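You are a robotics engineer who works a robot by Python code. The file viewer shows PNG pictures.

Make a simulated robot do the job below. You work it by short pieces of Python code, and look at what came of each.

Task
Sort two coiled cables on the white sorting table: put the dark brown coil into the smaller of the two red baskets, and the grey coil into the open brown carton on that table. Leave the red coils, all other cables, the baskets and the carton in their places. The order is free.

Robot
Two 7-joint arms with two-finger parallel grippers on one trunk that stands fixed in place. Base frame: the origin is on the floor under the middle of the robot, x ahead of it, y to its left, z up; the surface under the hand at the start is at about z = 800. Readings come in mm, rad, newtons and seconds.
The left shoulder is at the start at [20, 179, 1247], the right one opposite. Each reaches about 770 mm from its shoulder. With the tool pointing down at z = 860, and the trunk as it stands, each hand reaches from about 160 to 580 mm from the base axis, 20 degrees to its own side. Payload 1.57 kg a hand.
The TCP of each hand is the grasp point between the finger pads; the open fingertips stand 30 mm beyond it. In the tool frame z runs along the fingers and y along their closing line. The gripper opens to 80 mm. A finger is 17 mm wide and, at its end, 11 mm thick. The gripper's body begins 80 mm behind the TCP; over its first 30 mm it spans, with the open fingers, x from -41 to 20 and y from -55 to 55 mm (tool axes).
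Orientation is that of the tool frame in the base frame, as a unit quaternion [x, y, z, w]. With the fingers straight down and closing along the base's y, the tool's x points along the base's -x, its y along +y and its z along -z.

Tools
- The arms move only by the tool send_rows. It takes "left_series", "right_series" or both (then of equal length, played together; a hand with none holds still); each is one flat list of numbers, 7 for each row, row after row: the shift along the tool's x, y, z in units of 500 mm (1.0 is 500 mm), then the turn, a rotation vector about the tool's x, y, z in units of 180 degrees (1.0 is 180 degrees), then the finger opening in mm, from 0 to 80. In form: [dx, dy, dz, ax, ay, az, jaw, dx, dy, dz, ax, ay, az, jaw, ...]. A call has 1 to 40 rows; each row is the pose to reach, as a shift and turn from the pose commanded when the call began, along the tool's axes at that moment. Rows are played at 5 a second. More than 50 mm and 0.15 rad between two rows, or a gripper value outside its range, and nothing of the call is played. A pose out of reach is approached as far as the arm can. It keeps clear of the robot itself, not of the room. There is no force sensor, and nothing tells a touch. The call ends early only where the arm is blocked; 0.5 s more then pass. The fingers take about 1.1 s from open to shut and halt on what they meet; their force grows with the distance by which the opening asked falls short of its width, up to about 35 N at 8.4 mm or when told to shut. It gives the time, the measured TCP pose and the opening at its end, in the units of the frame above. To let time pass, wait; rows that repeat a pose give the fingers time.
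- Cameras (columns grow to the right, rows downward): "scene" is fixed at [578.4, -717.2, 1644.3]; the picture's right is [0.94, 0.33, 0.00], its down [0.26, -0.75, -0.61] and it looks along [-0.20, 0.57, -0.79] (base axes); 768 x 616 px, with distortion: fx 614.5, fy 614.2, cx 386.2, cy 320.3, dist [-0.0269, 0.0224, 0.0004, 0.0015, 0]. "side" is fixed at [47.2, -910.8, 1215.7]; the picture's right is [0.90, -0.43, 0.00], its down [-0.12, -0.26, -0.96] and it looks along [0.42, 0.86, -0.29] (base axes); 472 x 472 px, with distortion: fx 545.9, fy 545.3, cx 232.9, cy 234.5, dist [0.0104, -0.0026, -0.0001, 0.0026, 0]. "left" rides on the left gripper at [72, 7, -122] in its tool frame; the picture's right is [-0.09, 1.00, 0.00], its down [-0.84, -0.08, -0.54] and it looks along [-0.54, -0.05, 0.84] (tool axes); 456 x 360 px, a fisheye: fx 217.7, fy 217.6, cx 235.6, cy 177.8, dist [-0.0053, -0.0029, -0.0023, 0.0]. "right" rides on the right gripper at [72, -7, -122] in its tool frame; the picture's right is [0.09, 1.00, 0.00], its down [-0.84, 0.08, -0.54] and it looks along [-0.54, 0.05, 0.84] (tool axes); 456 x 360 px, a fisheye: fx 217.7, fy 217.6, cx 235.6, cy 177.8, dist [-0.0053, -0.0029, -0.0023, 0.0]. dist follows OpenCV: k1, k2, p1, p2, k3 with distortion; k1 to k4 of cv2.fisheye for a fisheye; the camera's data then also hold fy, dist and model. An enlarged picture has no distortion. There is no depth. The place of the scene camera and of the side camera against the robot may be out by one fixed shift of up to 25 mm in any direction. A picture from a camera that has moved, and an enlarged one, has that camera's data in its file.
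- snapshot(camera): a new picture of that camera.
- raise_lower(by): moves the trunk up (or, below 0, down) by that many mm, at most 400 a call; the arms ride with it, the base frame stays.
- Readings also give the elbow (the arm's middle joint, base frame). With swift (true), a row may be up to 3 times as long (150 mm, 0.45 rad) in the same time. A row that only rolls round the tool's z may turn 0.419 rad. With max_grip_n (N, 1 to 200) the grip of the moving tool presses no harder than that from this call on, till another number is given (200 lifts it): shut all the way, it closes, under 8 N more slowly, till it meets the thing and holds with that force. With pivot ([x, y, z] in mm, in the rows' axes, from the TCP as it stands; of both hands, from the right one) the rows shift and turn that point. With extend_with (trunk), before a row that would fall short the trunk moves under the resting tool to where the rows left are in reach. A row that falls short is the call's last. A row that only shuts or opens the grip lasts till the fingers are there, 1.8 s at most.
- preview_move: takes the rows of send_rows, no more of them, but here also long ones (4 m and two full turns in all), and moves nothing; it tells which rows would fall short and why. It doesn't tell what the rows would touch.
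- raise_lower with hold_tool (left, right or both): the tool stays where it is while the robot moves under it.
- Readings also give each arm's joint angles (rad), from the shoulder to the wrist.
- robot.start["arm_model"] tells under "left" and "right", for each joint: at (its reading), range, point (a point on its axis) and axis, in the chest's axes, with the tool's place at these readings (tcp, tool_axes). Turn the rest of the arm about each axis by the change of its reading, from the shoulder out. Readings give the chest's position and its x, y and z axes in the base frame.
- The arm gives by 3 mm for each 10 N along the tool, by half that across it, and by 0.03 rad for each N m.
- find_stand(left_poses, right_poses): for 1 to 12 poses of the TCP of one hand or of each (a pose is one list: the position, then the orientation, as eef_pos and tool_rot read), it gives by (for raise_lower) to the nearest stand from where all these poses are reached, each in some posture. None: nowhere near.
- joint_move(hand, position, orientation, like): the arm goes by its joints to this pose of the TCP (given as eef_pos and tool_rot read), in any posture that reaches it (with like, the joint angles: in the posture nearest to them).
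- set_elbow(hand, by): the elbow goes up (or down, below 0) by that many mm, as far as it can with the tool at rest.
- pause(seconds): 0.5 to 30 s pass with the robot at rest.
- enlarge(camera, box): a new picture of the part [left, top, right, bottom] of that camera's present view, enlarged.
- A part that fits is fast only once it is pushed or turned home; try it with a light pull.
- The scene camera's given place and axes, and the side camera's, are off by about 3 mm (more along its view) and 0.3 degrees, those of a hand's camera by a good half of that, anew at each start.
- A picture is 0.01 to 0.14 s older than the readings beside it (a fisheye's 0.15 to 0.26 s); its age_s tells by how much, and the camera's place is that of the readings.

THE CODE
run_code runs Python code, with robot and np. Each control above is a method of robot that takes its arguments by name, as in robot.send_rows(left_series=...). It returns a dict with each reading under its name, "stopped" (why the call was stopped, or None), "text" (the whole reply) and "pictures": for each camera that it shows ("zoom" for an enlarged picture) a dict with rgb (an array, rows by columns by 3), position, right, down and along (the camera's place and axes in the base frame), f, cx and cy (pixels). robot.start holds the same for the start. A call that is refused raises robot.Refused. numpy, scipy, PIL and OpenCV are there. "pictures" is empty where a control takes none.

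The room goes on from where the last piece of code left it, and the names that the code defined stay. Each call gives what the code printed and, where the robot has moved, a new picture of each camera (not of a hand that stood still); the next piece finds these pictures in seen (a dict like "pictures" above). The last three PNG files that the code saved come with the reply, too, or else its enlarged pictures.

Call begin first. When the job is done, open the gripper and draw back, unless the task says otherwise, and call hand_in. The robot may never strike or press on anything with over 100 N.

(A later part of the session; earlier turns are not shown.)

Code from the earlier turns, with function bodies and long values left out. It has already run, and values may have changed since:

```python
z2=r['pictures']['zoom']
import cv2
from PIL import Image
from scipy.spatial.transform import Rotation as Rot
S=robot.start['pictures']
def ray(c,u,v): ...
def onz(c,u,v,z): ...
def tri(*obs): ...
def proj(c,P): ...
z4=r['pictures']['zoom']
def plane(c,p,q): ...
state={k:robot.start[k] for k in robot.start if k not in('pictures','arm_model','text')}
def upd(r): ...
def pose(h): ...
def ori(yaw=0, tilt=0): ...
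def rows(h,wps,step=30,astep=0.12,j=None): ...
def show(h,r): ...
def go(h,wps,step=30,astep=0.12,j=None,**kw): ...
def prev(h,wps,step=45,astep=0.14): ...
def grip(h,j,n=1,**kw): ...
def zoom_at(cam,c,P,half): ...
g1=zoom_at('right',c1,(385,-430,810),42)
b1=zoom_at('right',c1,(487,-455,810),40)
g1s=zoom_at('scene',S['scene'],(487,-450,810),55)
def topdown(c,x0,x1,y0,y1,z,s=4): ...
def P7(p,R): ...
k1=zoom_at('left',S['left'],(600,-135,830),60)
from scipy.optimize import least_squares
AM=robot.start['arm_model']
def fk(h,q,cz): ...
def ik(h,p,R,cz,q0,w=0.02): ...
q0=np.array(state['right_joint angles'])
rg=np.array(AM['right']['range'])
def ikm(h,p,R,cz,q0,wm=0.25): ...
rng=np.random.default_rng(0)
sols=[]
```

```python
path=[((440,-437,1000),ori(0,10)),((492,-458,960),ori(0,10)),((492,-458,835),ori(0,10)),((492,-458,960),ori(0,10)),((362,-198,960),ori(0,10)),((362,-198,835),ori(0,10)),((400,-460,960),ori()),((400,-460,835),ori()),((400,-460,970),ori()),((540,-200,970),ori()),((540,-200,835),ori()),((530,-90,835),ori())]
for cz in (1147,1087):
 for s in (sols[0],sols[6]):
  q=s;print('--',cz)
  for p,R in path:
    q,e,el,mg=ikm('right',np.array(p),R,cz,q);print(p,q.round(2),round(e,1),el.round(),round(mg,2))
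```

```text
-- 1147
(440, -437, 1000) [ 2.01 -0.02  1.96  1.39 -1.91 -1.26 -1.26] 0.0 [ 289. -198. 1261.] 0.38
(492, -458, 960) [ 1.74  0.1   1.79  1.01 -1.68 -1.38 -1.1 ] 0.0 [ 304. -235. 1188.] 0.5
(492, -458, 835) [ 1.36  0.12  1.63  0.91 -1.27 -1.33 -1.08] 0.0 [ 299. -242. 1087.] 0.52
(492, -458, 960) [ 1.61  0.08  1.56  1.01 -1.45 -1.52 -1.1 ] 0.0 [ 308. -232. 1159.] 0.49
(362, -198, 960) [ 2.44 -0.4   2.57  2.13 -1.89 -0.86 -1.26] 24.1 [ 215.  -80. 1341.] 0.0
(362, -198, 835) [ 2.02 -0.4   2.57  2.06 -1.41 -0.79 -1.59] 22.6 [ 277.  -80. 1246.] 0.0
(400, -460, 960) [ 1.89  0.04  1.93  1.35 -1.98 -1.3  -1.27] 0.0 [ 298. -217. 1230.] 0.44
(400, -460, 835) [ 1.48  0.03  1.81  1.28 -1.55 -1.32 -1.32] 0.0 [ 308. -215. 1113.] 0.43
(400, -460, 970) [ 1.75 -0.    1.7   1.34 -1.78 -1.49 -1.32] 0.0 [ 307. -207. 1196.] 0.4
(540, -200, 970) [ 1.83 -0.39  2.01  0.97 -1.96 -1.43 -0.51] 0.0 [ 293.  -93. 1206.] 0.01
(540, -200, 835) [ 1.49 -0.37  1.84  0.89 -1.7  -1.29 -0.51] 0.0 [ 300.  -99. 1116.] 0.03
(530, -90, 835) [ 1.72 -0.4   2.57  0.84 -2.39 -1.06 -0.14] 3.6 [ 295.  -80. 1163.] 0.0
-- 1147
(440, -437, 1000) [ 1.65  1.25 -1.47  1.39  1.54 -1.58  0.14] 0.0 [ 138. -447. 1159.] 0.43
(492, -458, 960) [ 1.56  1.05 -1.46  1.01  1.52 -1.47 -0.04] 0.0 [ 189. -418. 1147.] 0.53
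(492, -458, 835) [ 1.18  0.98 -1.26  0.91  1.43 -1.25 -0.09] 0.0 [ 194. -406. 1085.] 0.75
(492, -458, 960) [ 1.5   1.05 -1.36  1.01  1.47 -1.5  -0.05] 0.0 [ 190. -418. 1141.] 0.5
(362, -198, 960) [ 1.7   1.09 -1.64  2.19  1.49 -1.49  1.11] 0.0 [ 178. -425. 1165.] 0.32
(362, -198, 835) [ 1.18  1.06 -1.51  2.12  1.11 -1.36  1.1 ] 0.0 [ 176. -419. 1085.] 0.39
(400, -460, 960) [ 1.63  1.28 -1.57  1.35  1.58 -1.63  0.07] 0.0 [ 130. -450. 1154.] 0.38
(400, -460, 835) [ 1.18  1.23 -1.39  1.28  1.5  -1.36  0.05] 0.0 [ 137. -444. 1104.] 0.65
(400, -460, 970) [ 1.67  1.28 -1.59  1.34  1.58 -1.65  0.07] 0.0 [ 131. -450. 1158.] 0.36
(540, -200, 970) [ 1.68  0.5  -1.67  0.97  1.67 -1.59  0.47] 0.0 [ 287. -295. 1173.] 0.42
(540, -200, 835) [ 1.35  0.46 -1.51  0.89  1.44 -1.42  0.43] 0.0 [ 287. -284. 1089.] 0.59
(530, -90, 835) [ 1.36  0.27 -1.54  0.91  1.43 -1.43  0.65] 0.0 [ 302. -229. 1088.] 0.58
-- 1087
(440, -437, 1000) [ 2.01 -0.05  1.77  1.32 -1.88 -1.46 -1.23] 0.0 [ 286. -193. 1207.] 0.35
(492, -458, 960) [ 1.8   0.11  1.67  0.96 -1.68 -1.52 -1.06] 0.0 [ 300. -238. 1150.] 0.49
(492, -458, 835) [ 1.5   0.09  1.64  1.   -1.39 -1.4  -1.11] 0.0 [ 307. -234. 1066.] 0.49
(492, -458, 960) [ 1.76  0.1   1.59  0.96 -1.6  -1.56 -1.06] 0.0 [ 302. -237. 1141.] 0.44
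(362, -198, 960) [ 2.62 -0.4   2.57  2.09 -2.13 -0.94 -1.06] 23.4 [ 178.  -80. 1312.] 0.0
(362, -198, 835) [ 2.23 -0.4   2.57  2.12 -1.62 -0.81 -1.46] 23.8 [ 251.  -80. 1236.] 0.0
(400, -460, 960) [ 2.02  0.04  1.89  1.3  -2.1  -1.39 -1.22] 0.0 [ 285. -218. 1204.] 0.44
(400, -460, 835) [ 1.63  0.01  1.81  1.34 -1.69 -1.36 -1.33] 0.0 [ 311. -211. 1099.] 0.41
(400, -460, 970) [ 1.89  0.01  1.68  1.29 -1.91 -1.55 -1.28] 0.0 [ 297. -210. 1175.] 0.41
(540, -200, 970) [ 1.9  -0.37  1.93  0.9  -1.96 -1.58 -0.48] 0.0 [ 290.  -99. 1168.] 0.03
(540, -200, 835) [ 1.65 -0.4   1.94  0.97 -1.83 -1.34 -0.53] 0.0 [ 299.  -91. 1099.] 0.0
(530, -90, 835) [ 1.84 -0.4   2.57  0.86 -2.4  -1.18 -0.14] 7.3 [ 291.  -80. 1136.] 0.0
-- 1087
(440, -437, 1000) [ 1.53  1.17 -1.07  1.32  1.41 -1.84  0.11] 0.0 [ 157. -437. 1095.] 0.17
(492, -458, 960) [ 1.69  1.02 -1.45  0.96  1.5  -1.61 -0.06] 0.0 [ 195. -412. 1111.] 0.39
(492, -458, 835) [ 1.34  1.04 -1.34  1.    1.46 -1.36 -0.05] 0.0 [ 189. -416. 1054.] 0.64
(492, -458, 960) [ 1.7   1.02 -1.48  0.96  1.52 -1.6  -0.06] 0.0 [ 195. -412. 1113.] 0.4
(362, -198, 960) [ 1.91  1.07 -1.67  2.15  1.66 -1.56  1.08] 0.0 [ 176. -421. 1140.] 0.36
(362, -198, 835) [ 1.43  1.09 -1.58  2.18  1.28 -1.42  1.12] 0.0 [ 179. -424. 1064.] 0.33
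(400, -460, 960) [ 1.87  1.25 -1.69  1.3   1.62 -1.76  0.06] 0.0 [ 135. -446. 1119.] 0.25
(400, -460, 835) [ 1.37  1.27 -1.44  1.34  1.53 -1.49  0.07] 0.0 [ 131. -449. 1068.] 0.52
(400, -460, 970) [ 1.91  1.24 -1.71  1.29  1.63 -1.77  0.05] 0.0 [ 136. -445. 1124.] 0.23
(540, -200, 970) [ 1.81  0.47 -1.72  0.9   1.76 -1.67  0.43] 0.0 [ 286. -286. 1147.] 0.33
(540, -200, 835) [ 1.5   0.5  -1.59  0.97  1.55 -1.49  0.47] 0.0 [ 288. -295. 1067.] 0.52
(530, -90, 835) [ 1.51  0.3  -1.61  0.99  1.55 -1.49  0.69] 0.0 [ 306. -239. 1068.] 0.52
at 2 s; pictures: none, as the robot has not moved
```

```python
r=go('right',[((400,-430,1120),ori())])
qa=np.array(state['right_joint angles'])
for tgt in [(400,-430,1120),(420,-400,1120)]:
  qb,e,el,mg=ikm('right',np.array(tgt),ori(),1247.7,sols[6]);print(qb.round(2),e,el,mg)
  for t in np.linspace(0,1,9):
    p,R,pts=fk('right',qa+(qb-qa)*t,1247.7);print(round(t,2),p.round(),R.apply([0,0,1]).round(2),pts[3].round(),pts[5].round())
```

```text
right [ 399.2 -428.2 1120.6] quat [0. 1. 0. 0.] open 80.2 elbow [129.8, -425.6, 1361.0] q [-0.611, 2.093, 0.44, 1.426, 2.026, -1.415, 0.086] stopped None chest [-0.3, -1.0, 1247.7]
[ 1.88  1.25 -1.7   1.41  1.64 -1.75  0.17] 0.0005059025782517242 [ 134.83438351 -446.28689206 1280.39549827] 0.2584460462933096
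0.0 [ 399. -428. 1121.] [-0. -0. -1.] [ 130. -426. 1360.] [ 399. -428. 1331.]
0.12 [ 356. -489. 1135.] [ 0.03 -0.01 -1.  ] [  83. -444. 1356.] [ 349. -487. 1345.]
0.25 [ 317. -522. 1125.] [ 0.05  0.03 -1.  ] [  47. -457. 1334.] [ 308. -529. 1335.]
0.38 [ 297. -530. 1099.] [ 0.05  0.11 -0.99] [  29. -466. 1303.] [ 286. -552. 1308.]
0.5 [ 298. -516. 1072.] [ 0.05  0.18 -0.98] [  31. -471. 1271.] [ 288. -554. 1278.]
0.62 [ 317. -491. 1056.] [ 0.03  0.22 -0.97] [  50. -470. 1248.] [ 311. -538. 1260.]
0.75 [ 346. -462. 1057.] [ 0.    0.21 -0.98] [  79. -466. 1240.] [ 345. -507. 1263.]
0.88 [ 376. -440. 1079.] [-0.01  0.14 -0.99] [ 110. -457. 1251.] [ 378. -469. 1287.]
1.0 [ 400. -430. 1120.] [ 0.  0. -1.] [ 135. -446. 1280.] [ 400. -430. 1330.]
[ 1.88  1.16 -1.73  1.4   1.67 -1.72  0.24] 0.0004453894962320543 [ 155.58156605 -435.47258726 1286.85791283] 0.2858742576015967
0.0 [ 399. -428. 1121.] [-0. -0. -1.] [ 130. -426. 1360.] [ 399. -428. 1331.]
0.12 [ 355. -489. 1132.] [ 0.03  0.   -1.  ] [  82. -445. 1353.] [ 348. -489. 1342.]
0.25 [ 318. -520. 1116.] [ 0.05  0.06 -1.  ] [  47. -459. 1328.] [ 307. -532. 1326.]
0.38 [ 301. -522. 1087.] [ 0.06  0.14 -0.99] [  32. -468. 1294.] [ 289. -552. 1294.]
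0.5 [ 307. -502. 1058.] [ 0.05  0.22 -0.97] [  38. -471. 1261.] [ 297. -549. 1263.]
0.62 [ 331. -470. 1043.] [ 0.02  0.27 -0.96] [  62. -469. 1239.] [ 326. -527. 1245.]
0.75 [ 363. -437. 1048.] [-0.01  0.25 -0.97] [  96. -461. 1234.] [ 364. -489. 1251.]
0.88 [ 395. -411. 1074.] [-0.02  0.16 -0.99] [ 131. -450. 1251.] [ 399. -444. 1281.]
1.0 [ 420. -400. 1120.] [ 0.  0. -1.] [ 156. -435. 1287.] [ 420. -400. 1330.]
at 4 s; pictures: scene, right, side
```

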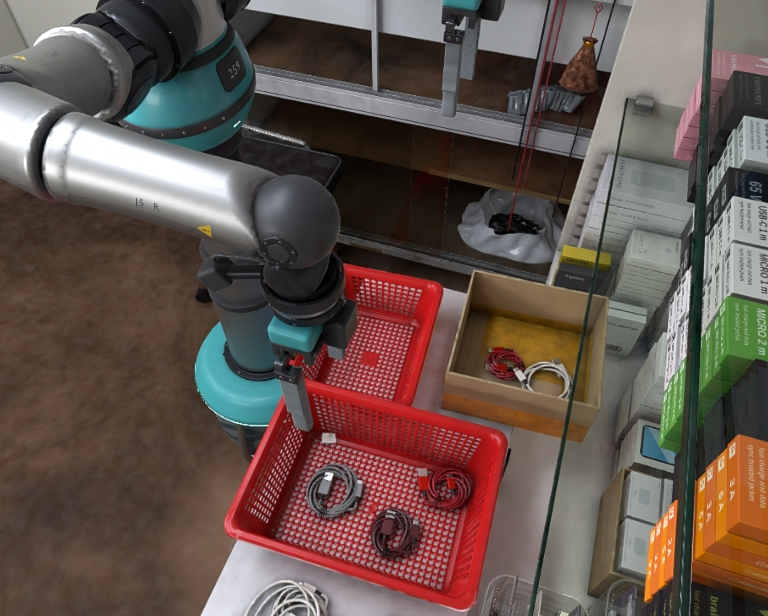

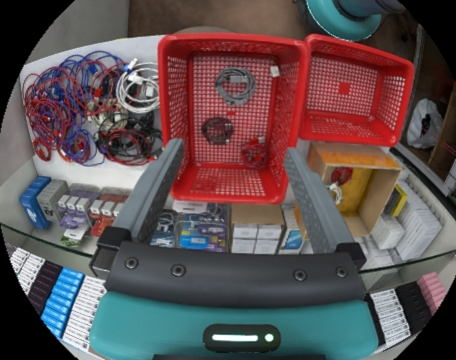

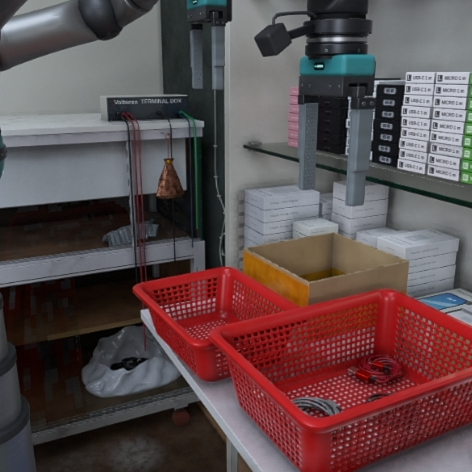

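```python
print('hanging bag',tri((S['scene'],580,70),(S['side'],170,180)))
qb,e,el,mg=ikm('right',np.array((400,-430,1120)),ori(),1247.7,sols[6])
r=upd(robot.joint_move(hand='right',position=[400,-430,1120],orientation=[0,1,0,0],like=[float(x) for x in qb]));show('right',r)
prev('left',[((400,130,1200),ori())])
```

```text
hanging bag (array([566.2, 605.2, 910.6]), [4.2, 4.2])
right [ 400.4 -430.5 1119. ] quat [ 0.     1.     0.001 -0.001] open 80.2 elbow [137.2, -447.6, 1273.2] q [1.756, 1.251, -1.543, 1.417, 1.6, -1.782, 0.169] stopped None chest [0.2, -0.1, 1251.1]
every row is in reach
at 9 s; pictures: scene, side
```

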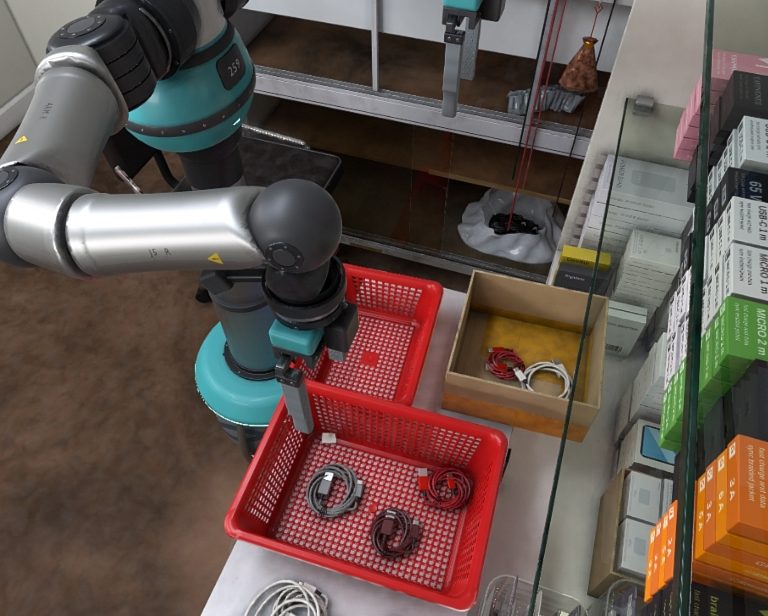

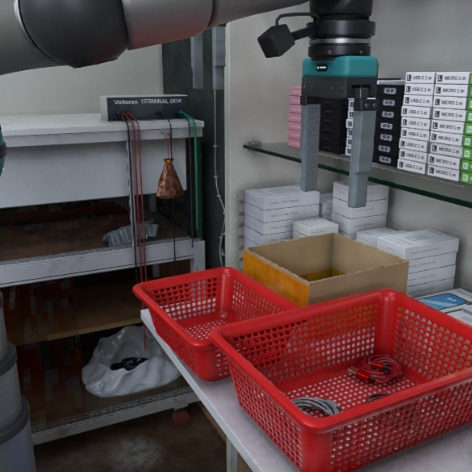

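```python
go('left',[((420,150,1200),ori())])
r=upd(robot.raise_lower(by=-110));show('right',r);show('left',r)
prev('right',[((520,-170,1010),ori())])
```

```text
left [ 420.2  152.3 1201.8] quat [ 0.     1.    -0.001  0.001] open 80.0 elbow [244.4, 341.8, 1339.5] q [1.969, 0.693, -1.585, 1.587, -1.257, 1.799, -2.213] stopped None chest [1.1, 0.1, 1247.0]
right [ 400.1 -430.  1010.8] quat [0.    1.    0.002 0.   ] open 80.2 elbow [138.9, -444.6, 1164.7] q [1.815, 1.248, -1.613, 1.412, 1.621, -1.772, 0.168] stopped None chest [-1.8, 0.8, 1139.5]
left [ 419.8  150.8 1091. ] quat [0.    1.    0.    0.001] open 80.0 elbow [240.5, 343.4, 1235.9] q [1.99, 0.691, -1.613, 1.588, -1.243, 1.787, -2.217] stopped None chest [-1.8, 0.8, 1139.5]
every row is in reach
at 12 s; pictures: scene, right, left, side
```

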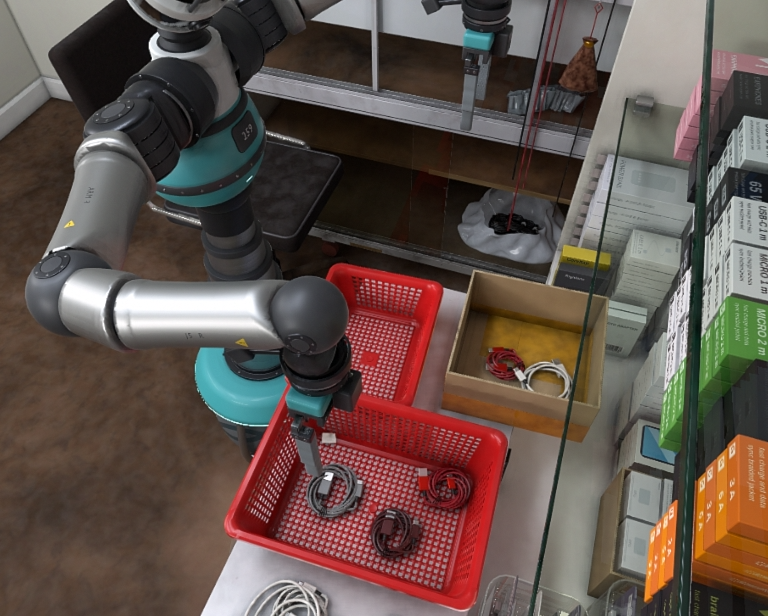

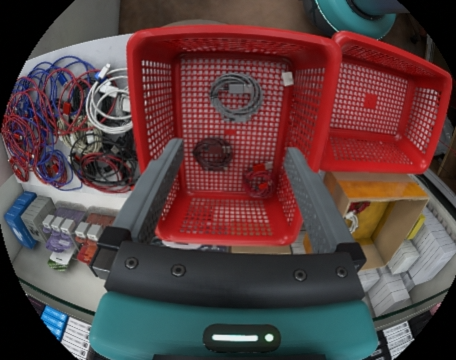

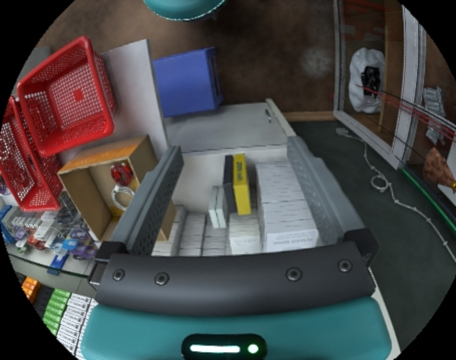

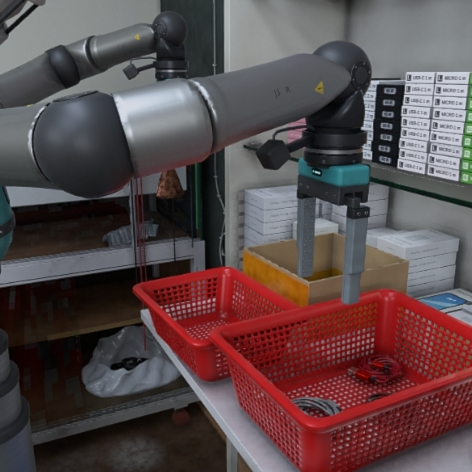

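```python
def snap(cam): return robot.snapshot(camera=cam)['pictures'][cam]
go('right',[((420,-350,990),ori())])
c2=snap('right')
d2=zoom_at('right',c2,(455,-440,808),42)
sb=zoom_at('right',c2,(362,-198,808),60)
go('right',[((545,-150,1000),ori())])
c3=snap('right')
k3=zoom_at('right',c3,(580,-140,830),105)
```

```text
right [ 418.9 -351.4  988.6] quat [ 0.     1.    -0.001 -0.001] open 80.2 elbow [164.3, -432.7, 1166.0] q [1.74, 1.14, -1.595, 1.553, 1.639, -1.705, 0.417] stopped None chest [-2.0, 0.7, 1139.4]
right [ 545.9 -150.3 1001.2] quat [ 0.     1.    -0.001 -0.002] open 80.2 elbow [301.5, -253.6, 1175.2] q [1.712, 0.354, -1.574, 0.852, 1.642, -1.696, 0.501] stopped None chest [-0.8, -1.4, 1136.5]
at 15 s; pictures: scene, right, side, 044_zoom.png, 045_zoom.png, 048_zoom.png
```

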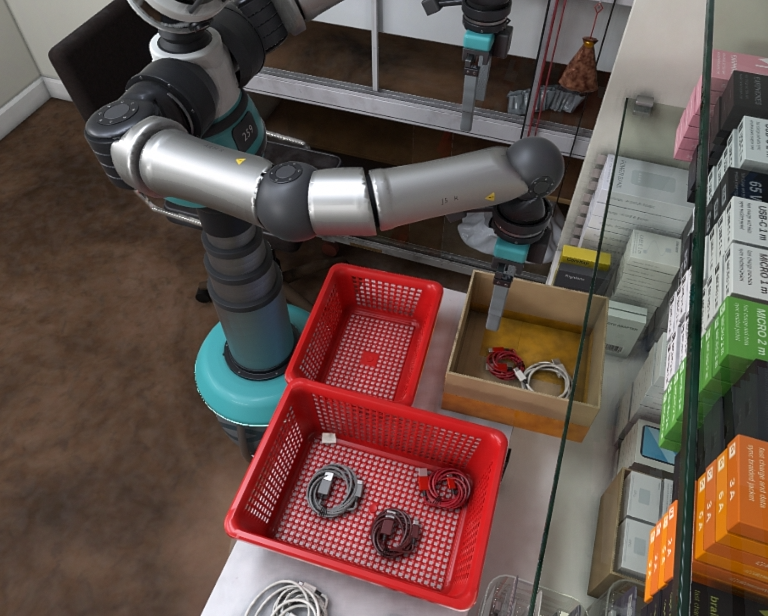

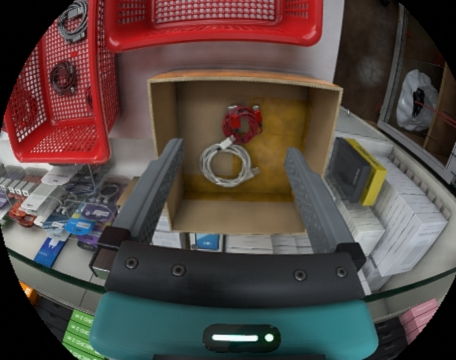

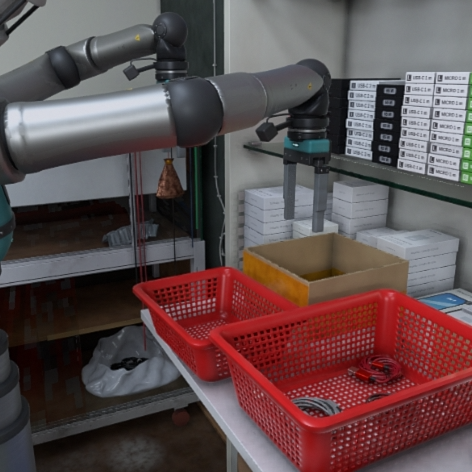

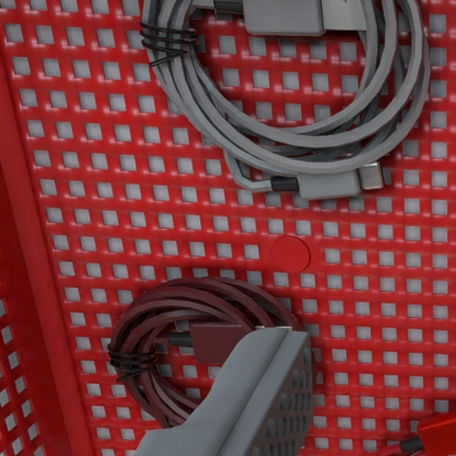

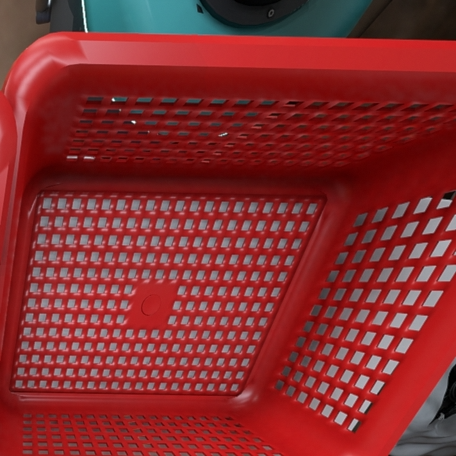

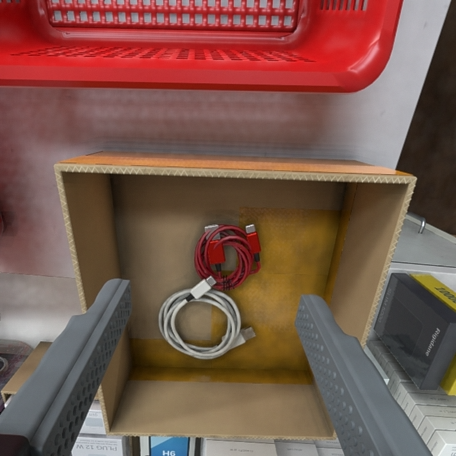

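```python
print('disc',tri((b1,325,126),(d2,291,253)))
print('grey tie',tri((g1,126,281),(d2,168,39)),'usbC',tri((g1,282,401),(d2,371,176)),'usbA corner',tri((g1,261,276),(d2,323,34)))
print('brown tie',tri((b1,128,252),(d2,134,361)))
print('small disc',tri((sb,151,305),(z4,246,213)),tri((sb,151,305),(S['right'],317,87)))
print('carton rim',tri((k3,56,165),(k1,25,167)),tri((k3,415,178),(k1,349,118)),tri((k3,415,178),(z4,339,281)))
print('carton floor corner',tri((k3,114,181),(k1,103,166)))
print('red usbC',tri((k3,250,229),(k1,257,170)),'white usbA',tri((k3,247,333),(k1,297,290)))
for u,v in [(56,165),(415,178),(105,434),(335,438)]: print('rim',onz(k3,u,v,897).round(1))
for u,v in [(114,181),(346,186),(131,366),(315,370)]: print('floor',onz(k3,u,v,804).round(1))
k4=zoom_at('right',c3,(560,-145,806),68)
Image.fromarray(topdown(k4,480,680,-260,-25,810,3.2)).save('k4.png')
```

```text
disc (array([ 456.9, -432.4,  794.7]), [1.0, 1.0])
grey tie (array([ 394.2, -462.5,  803.6]), [1.1, 1.1]) usbC (array([ 427.1, -404.5,  804.3]), [1.0, 1.0]) usbA corner (array([ 388.4, -417.6,  806.3]), [1.1, 1.1])
brown tie (array([ 498.2, -487.3,  799.9]), [1.5, 1.5])
small disc (array([ 361.5, -196.8,  805.5]), [1.9, 1.9]) (array([ 361.5, -205.4,  820.6]), [1.4, 1.4])
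carton rim (array([ 502.4, -249.2,  896.6]), [3.4, 3.4]) (array([489.4, -40.7, 900.8]), [2.0, 2.0]) (array([482.1, -37.5, 888.6]), [10.6, 10.6])
carton floor corner (array([ 518.2, -223.3,  851.1]), [2.4, 2.4])
red usbC (array([ 547.5, -120.7,  815.5]), [2.0, 2.0]) white usbA (array([ 653.9, -107.6,  812.9]), [0.4, 0.4])
rim [ 504.1 -246.1  897. ]
rim [491.6 -37.7 897. ]
rim [ 723.9 -235.2  897. ]
rim [709.6 -24.2 897. ]
floor [ 524.  -237.1  804. ]
floor [509.8 -43.7 804. ]
floor [ 714.5 -230.3  804. ]
floor [700.8 -22.5 804. ]
at 15 s; pictures: k4.png
```

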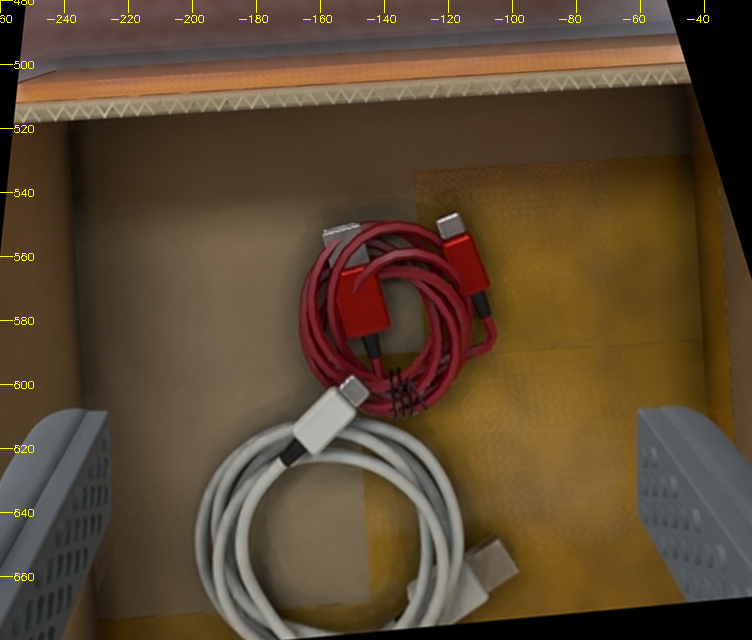

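```python
Rb=ori(0,7)
ax=Rb.apply([0,0,1])
Gb=np.array([490.5,-459,836.])
go('right',[((480,-300,1000),Rb),(Gb-ax*150,Rb)])
c4=snap('right')
b4=zoom_at('right',c4,(492,-459,810),45)
go('right',[(Gb-ax*70,Rb)],step=20)
c5=snap('right')
b5=zoom_at('right',c5,(492,-459,810),75)
Image.fromarray(topdown(b4,435,550,-525,-400,812,6)).save('b4.png')
Image.fromarray(topdown(b5,435,550,-525,-400,812,6)).save('b5.png')
Image.fromarray(b5['rgb']).save('b5r.png')
```

```text
right [ 470.5 -458.6  983.1] quat [0.    0.998 0.    0.062] open 80.2 elbow [179.1, -422.1, 1158.9] q [1.679, 1.093, -1.56, 1.075, 1.566, -1.562, -0.019] stopped None chest [0.4, 0.7, 1143.3]
right [ 485.5 -458.2  905. ] quat [0.    0.998 0.    0.062] open 80.2 elbow [190.7, -415.0, 1130.2] q [1.494, 1.037, -1.559, 0.984, 1.574, -1.381, -0.056] stopped None chest [-0.7, 1.5, 1143.5]
at 19 s; pictures: scene, right, side, b4.png, b5.png, b5r.png
```

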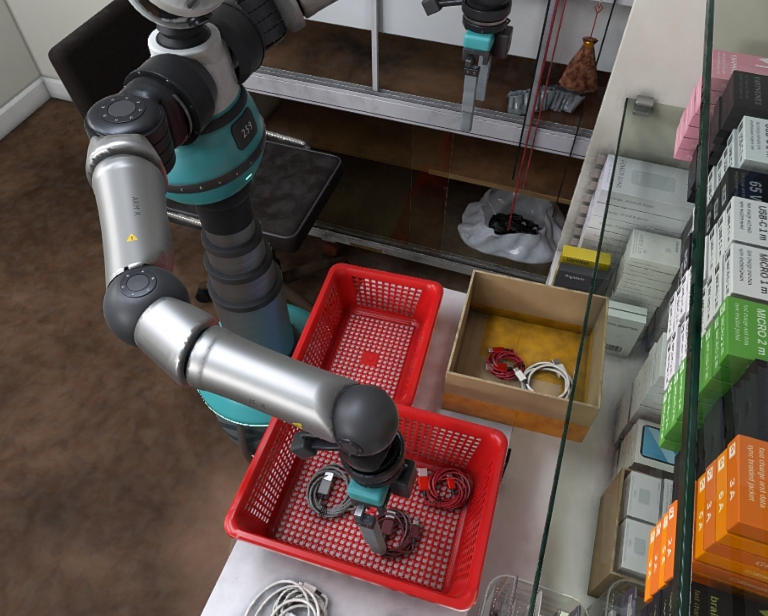

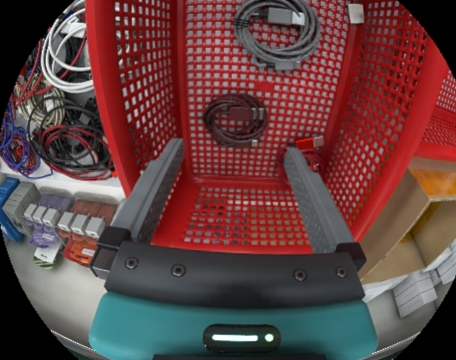

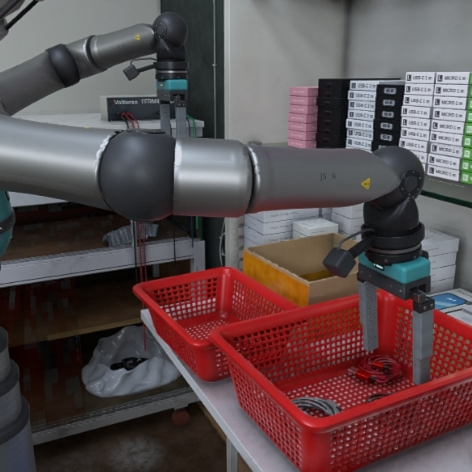

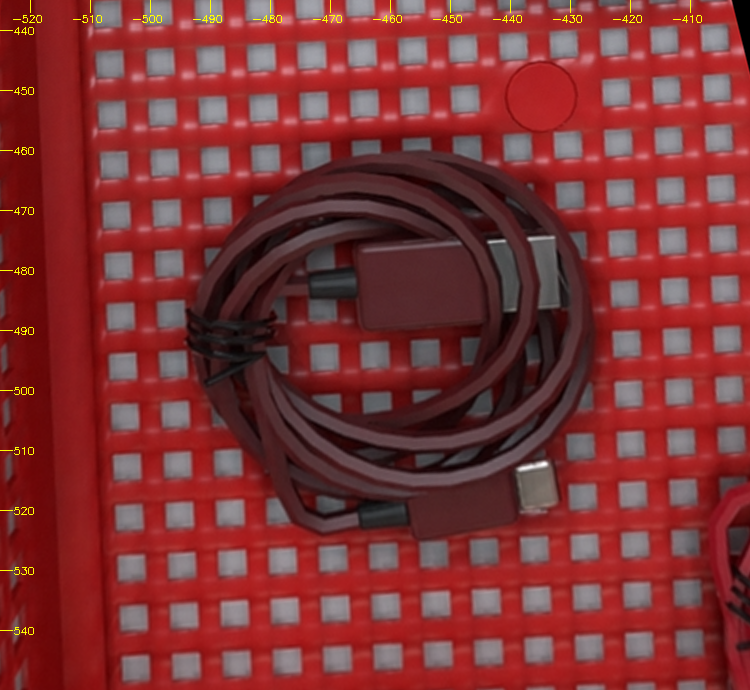

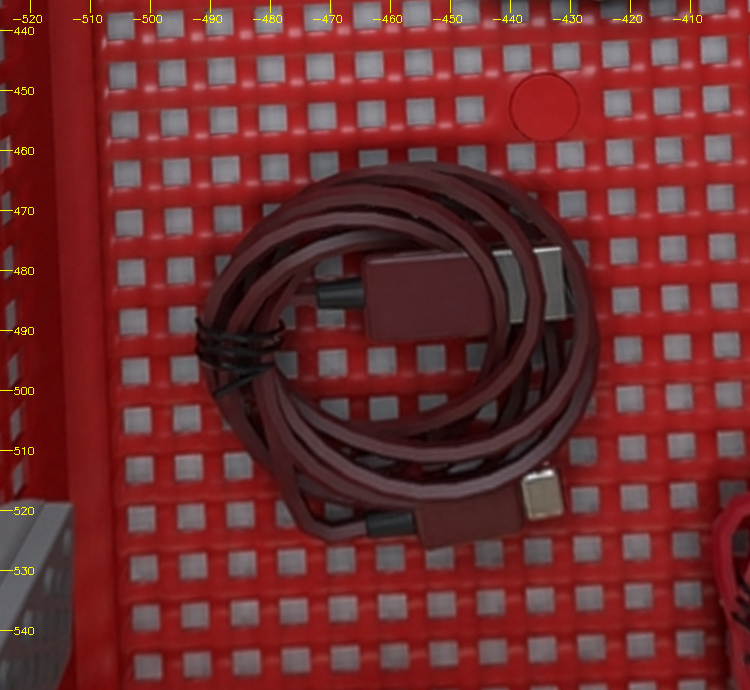

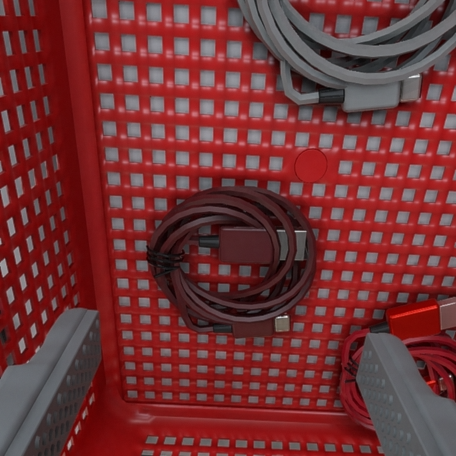

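```python
def pitch(c,x0,x1,y0,y1,z=805):
    s=4
    xs=np.arange(x0,x1,1/s);ys=np.arange(y0,y1,1/s)
    X,Y=np.meshgrid(xs,ys,indexing='ij')
    P=np.stack([X,Y,np.full_like(X,z)],-1)-c['position']
    x,y,zz=P@c['right'],P@c['down'],P@c['along']
    u=c['cx']+c['f']*x/zz;v=c['cy']+c['f']*y/zz
    im=cv2.remap(np.ascontiguousarray(c['rgb']),u.astype('f4'),v.astype('f4'),cv2.INTER_CUBIC)[...,1].astype(float)
    im-=im.mean();w=np.outer(np.hanning(len(xs)),np.hanning(len(ys)))
    from scipy.optimize import minimize
    f=lambda k:-abs((im*w*np.exp(1j*(k[0]*(X-X.mean())+k[1]*(Y-Y.mean())))).sum())
    best=min(((f((a,b)),a,b) for a in np.linspace(-.1,.1,5) for b in np.linspace(.68,.85,12)))
    k=minimize(f,best[1:],method='Nelder-Mead',options={'xatol':1e-5}).x
    return 2*np.pi/np.hypot(*k),c['position'][2]
res=[pitch(c,528,548,-503,-415) for c in (z2,b1,b4,b5)]
print(res)
from scipy.optimize import least_squares
print(least_squares(lambda v:[v[0]*(H-805)/(H-v[1])-p for p,H in res],[8,803]).x)
print(tri((b5,311,165),(b1,325,126),(d2,291,253),(z2,241,258)))
# finger tips in tool frame
p,R=pose('right')
for u,v in [(97,311),(366,335)]:
    o,d=ray(b5,u,v);o=R.inv().apply(o-p);d=R.inv().apply(d);print((o+d*(30-o[2])/d[2]).round(1))
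```

```text
[(np.float64(8.658870427247951), np.float64(1336.4)), (np.float64(8.638778914791475), np.float64(1122.8)), (np.float64(8.62384700424405), np.float64(1095.0)), (np.float64(8.535702332252187), np.float64(1015.5))]
[  8.75864055 799.92497279]
(array([ 455.5, -432.6,  797.6]), [1.2, 0.4, 1.9, 2.6])
[  7.2 -40.3  30. ]
[ 7.1 40.1 30. ]
at 19 s; pictures: none, as the robot has not moved
```

```python
Gb=np.array([490.5,-458.5,836.5])
go('right',[(Gb-ax*22,Rb)],step=15)
go('right',[(Gb,Rb)],step=6)
c6=snap('right')
b6=zoom_at('right',c6,(492,-459,812),80)
```

```text
right [ 485.7 -458.1  857.5] quat [0.    0.998 0.    0.062] open 80.2 elbow [198.7, -408.2, 1110.1] q [1.388, 1.002, -1.55, 0.925, 1.583, -1.279, -0.082] stopped None chest [-0.6, 1.5, 1143.5]
right [ 490.8 -459.2  837.3] quat [0.    0.998 0.    0.062] open 80.2 elbow [208.8, -399.0, 1099.7] q [1.342, 0.953, -1.541, 0.84, 1.593, -1.241, -0.122] stopped None chest [-0.5, 1.5, 1143.5]
at 22 s; pictures: scene, right, side, 061_zoom.png
```

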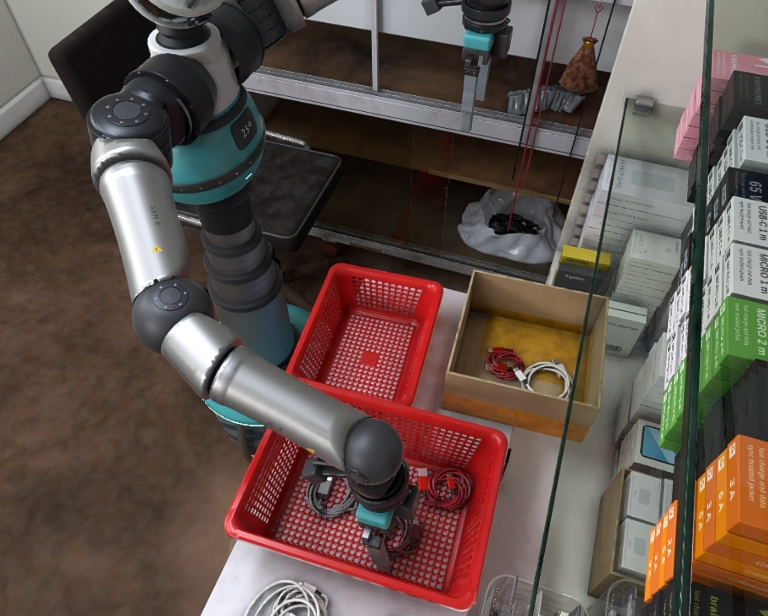

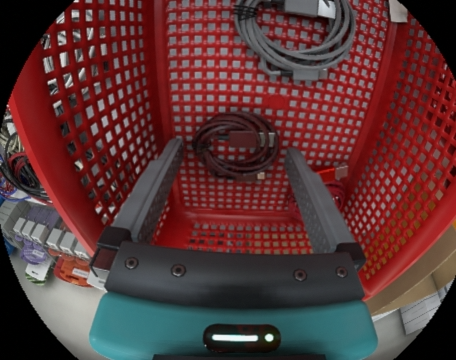

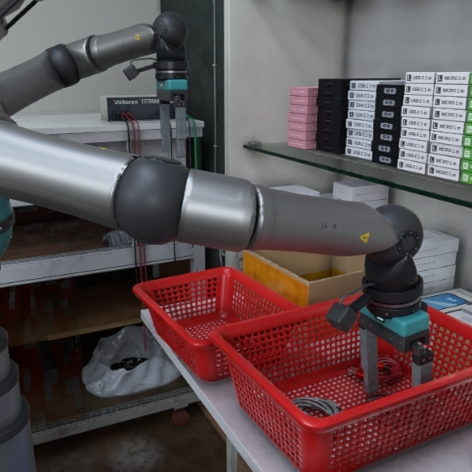

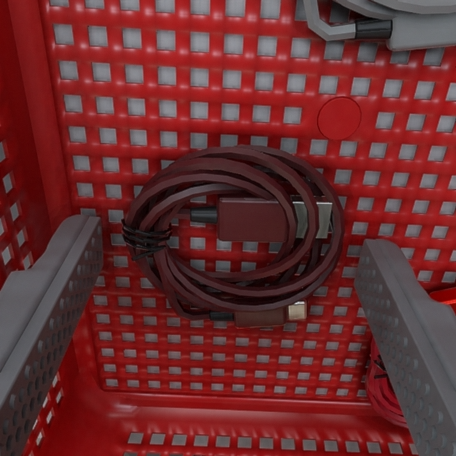

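```python
print(tri((b6,339,118),(b5,311,165),(b1,325,126),(z2,241,258)), tri((b6,339,118),(b5,311,165)),tri((b6,339,118),(g1s,301,196)))
print('usbA corner',tri((b6,218,198),(b5,220,228)), 'tie',tri((b6,146,237),(b5,165,258)))
Image.fromarray(topdown(b6,435,550,-525,-400,810,6)).save('b6.png')
print(pitch(b6,528,548,-492,-428), pitch(b6,440,460,-505,-445),pitch(b5,440,460,-505,-445),pitch(b4,440,460,-505,-445),pitch(b1,440,460,-505,-445),pitch(z2,440,460,-505,-445))
```

```text
(array([ 452.6, -433.5,  806.9]), [0.5, 1.4, 0.4, 1.8]) (array([ 456.7, -431.7,  796.5]), [0.2, 0.2]) (array([ 455.9, -429.8,  801.2]), [2.8, 2.8])
usbA corner (array([ 483.7, -464. ,  798.6]), [0.3, 0.3]) tie (array([ 496.2, -485.4,  804.4]), [0.4, 0.4])
(np.float64(8.248898606939072), np.float64(948.5)) (np.float64(8.301472226990104), np.float64(948.5)) (np.float64(8.534512267016561), np.float64(1015.5)) (np.float64(8.653837999119867), np.float64(1095.0)) (np.float64(8.66362232392038), np.float64(1122.8)) (np.float64(8.702430618634468), np.float64(1336.4))
at 22 s; pictures: b6.png
```

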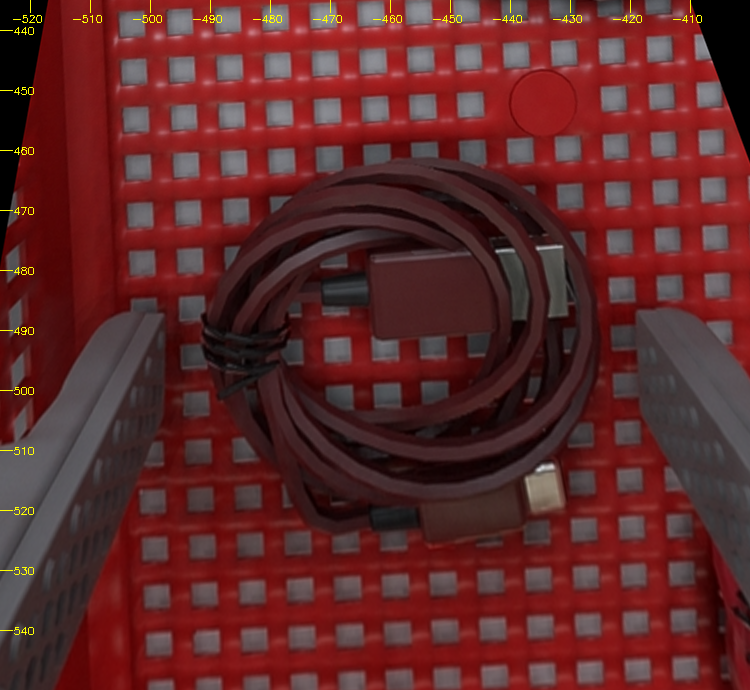

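```python
res=[pitch(c,440,460,-505,-445) for c in (z2,b1,b4,b5,b6)]
print(least_squares(lambda v:[v[0]*(H-805)/(H-v[1])-p for p,H in res],[8,803]).x)
go('right',[((490.8,-458.8,830),Rb)],step=3)
c7=snap('right')
b7=zoom_at('right',c7,(492,-459,805),80)
res.append(pitch(b7,440,460,-505,-445));print(res[-1])
print(least_squares(lambda v:[v[0]*(H-805)/(H-v[1])-p for p,H in res],[8,803]).x)
print(least_squares(lambda v:[v[0]*(H-805)/(H-v[1])-p for p,H in res[2:]],[8,803]).x)
```

```text
[  8.91689098 794.94342879]
right [ 491.3 -457.7  833.2] quat [0.    0.998 0.    0.063] open 80.2 elbow [208.7, -400.4, 1098.6] q [1.332, 0.949, -1.538, 0.836, 1.593, -1.23, -0.122] stopped None chest [-1.0, 1.8, 1143.6]
(np.float64(8.456413110525247), np.float64(945.1))
[  8.86539513 796.90444488]
[  8.91227783 795.97060659]
at 23 s; pictures: scene, right, side, 065_zoom.png
```

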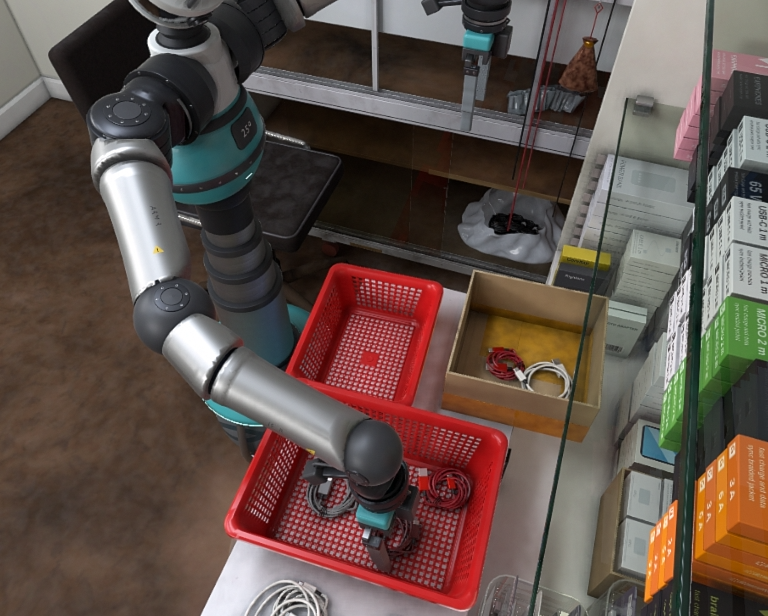

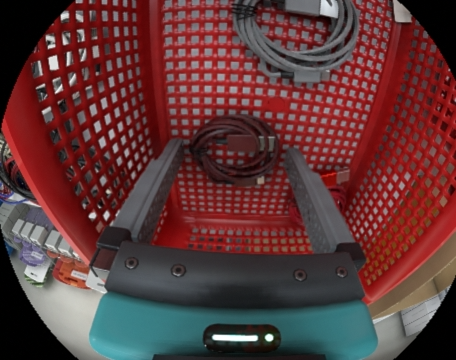

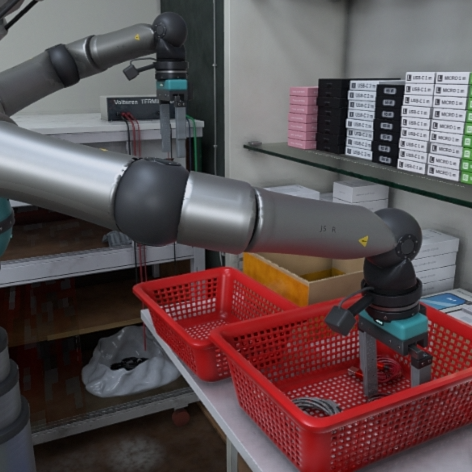

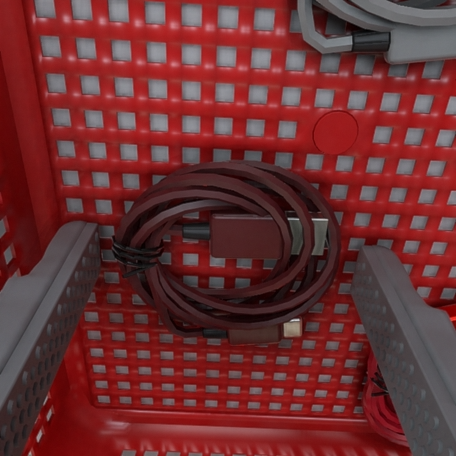

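```python
def shift(a,b,u,v,h=14):
    A=cv2.cvtColor(np.ascontiguousarray(a['rgb']),cv2.COLOR_RGB2GRAY).astype('f4');B=cv2.cvtColor(np.ascontiguousarray(b['rgb']),cv2.COLOR_RGB2GRAY).astype('f4')
    p,st,_=cv2.calcOpticalFlowPyrLK(A.astype('u1'),B.astype('u1'),np.array([[[u,v]]],'f4'),None,winSize=(2*h+1,2*h+1),maxLevel=2)
    return (p[0,0]-[u,v]).round(1).tolist()
def basket_check(sc,sd):
    print('scene',[shift(S['scene'],sc,u,v) for u,v in [(232,525),(468,603),(500,436),(445,488),(436,288)]])
    print('side',[shift(S['side'],sd,u,v) for u,v in [(215,335),(315,425),(305,455),(140,290)]])
basket_check(seen['scene'],seen['side'])
zs=robot.enlarge(camera='side',box=[280,270,472,462])
go('right',[((491.3,-457.7,841),Rb)],step=4)
basket_check(snap('scene'),snap('side'))
zs=robot.enlarge(camera='side',box=[280,270,472,462])
c8=snap('right')
b8=zoom_at('right',c8,(492,-459,805),80)
print(pitch(b8,440,460,-505,-445))
```

```text
scene [[0.3, -0.0], [0.0, -0.0], [0.2, -0.2], [0.1, 0.0], [-0.1, -0.1]]
side [[-0.0, -0.1], [0.0, 0.0], [0.1, -0.1], [0.1, -0.0]]
right [ 492.4 -458.3  839.3] quat [-0.001  0.998 -0.002  0.06 ] open 80.2 elbow [209.5, -400.1, 1102.1] q [1.344, 0.946, -1.538, 0.834, 1.587, -1.251, -0.12] stopped None chest [-0.6, 1.5, 1143.5]
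scene [[0.3, -0.0], [0.0, -0.0], [0.2, -0.2], [0.1, 0.0], [-0.1, -0.1]]
side [[-0.0, -0.1], [0.0, 0.0], [0.2, -0.0], [0.1, -0.0]]
(np.float64(8.476349008203988), np.float64(950.0))
at 23 s; pictures: scene, right, side, 067_zoom.png, 071_zoom.png, 073_zoom.png
```

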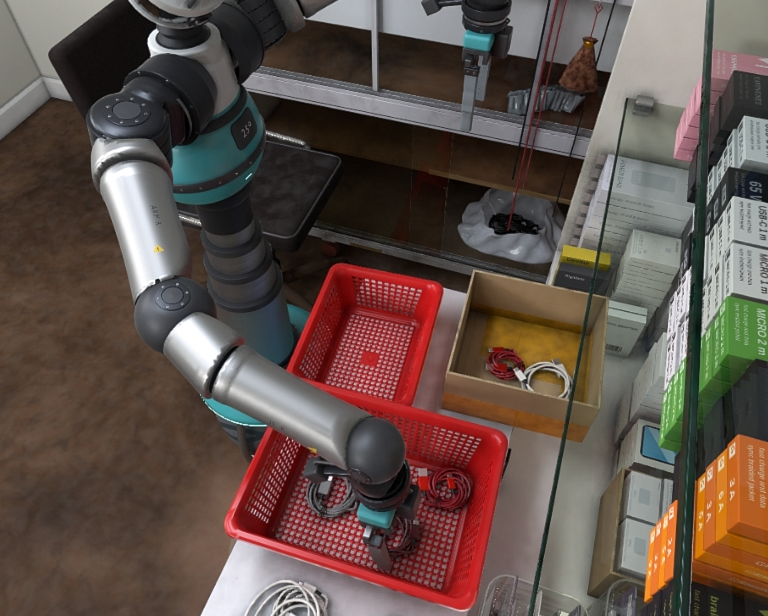

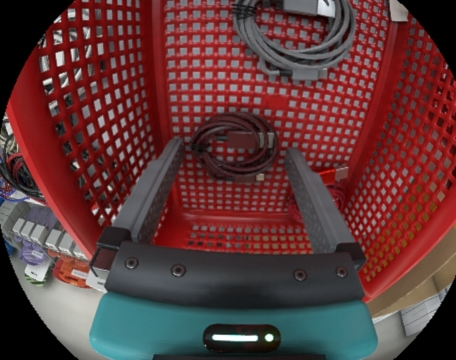

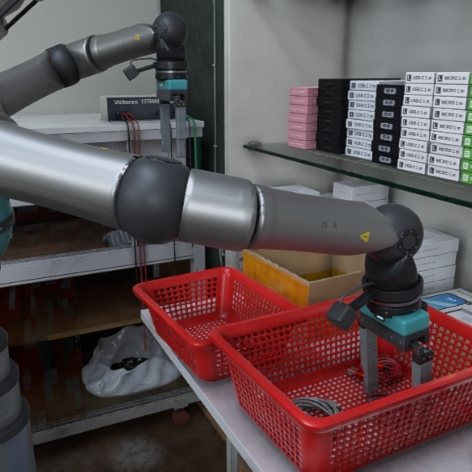

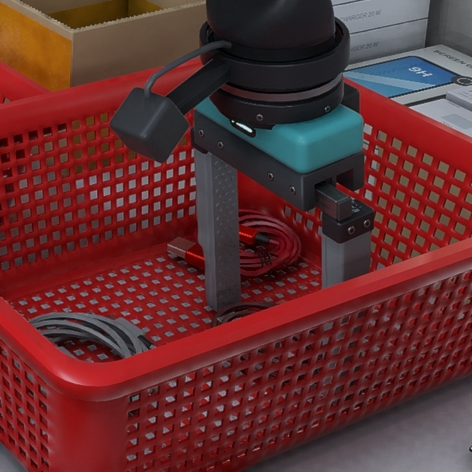

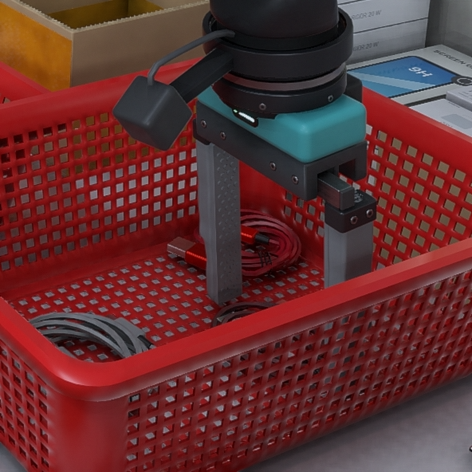

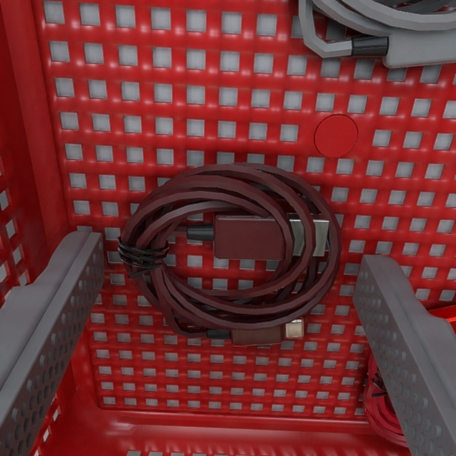

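```python
def rel(h,d,step=30,**kw):
    p,R=pose(h);return go(h,[(p+np.array(d,float),R)],step=step,**kw)
rel('right',(-1,0,-6.5),step=3)
grip('right',0,2,max_grip_n=18)
c9=snap('right')
b9=zoom_at('right',c9,(492,-459,805),80)
```

```text
right [ 490.8 -459.3  832.9] quat [-0.001  0.998  0.     0.06 ] open 80.2 elbow [208.7, -400.6, 1099.2] q [1.33, 0.944, -1.534, 0.829, 1.588, -1.239, -0.124] stopped None chest [-0.9, 1.7, 1143.6]
right [ 490.8 -459.   832.9] quat [-0.001  0.998  0.     0.06 ] open 66.8 elbow [208.7, -400.6, 1099.2] q [1.33, 0.948, -1.534, 0.833, 1.588, -1.239, -0.122] stopped None chest [-0.8, 1.6, 1143.5]
at 25 s; pictures: scene, right, side, 078_zoom.png
```

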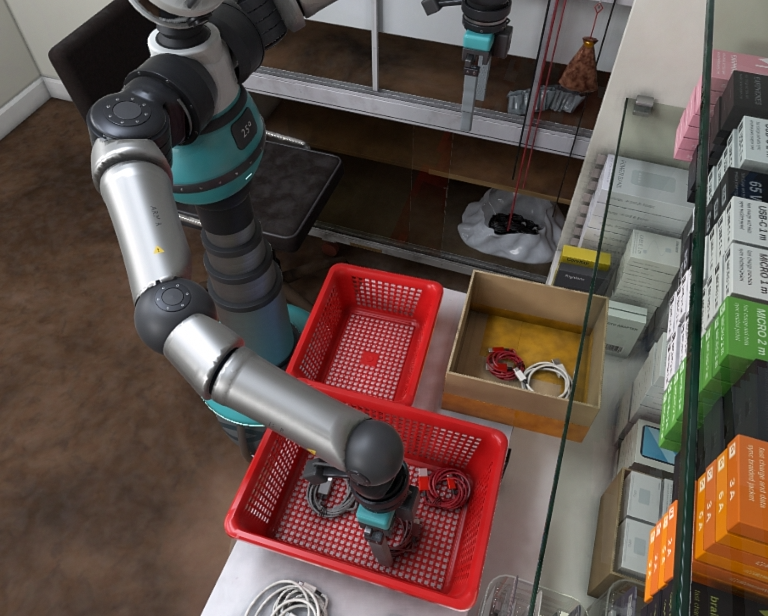

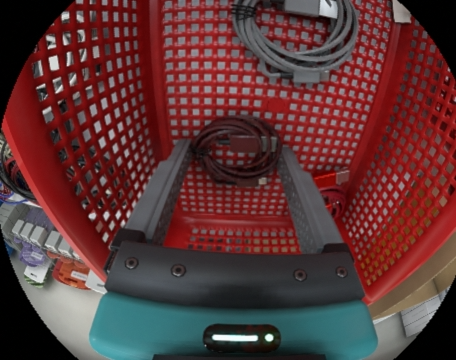

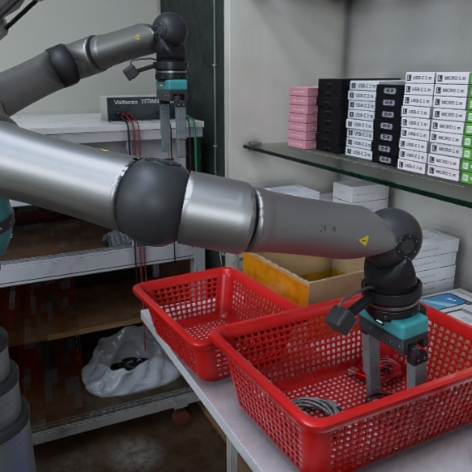

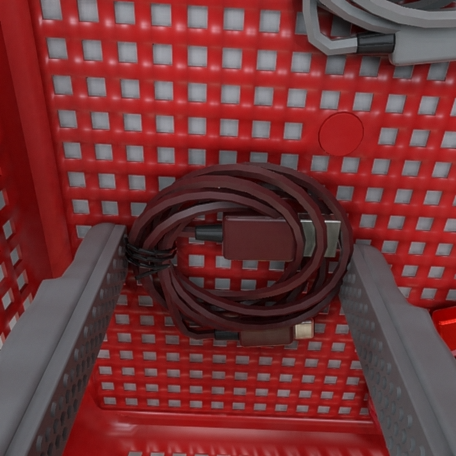

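```python
rel('right',(-2,0,25),step=6)
c10=snap('right')
b10=zoom_at('right',c10,(490,-459,830),80)
zs=robot.enlarge(camera='side',box=[310,310,450,450])
```

```text
right [ 488.1 -457.6  857.6] quat [-0.001  0.998  0.     0.061] open 66.8 elbow [201.5, -405.2, 1113.2] q [1.384, 0.979, -1.557, 0.887, 1.59, -1.274, -0.098] stopped None chest [-0.6, 0.3, 1146.7]
at 27 s; pictures: scene, right, side, 082_zoom.png, 083_zoom.png
```

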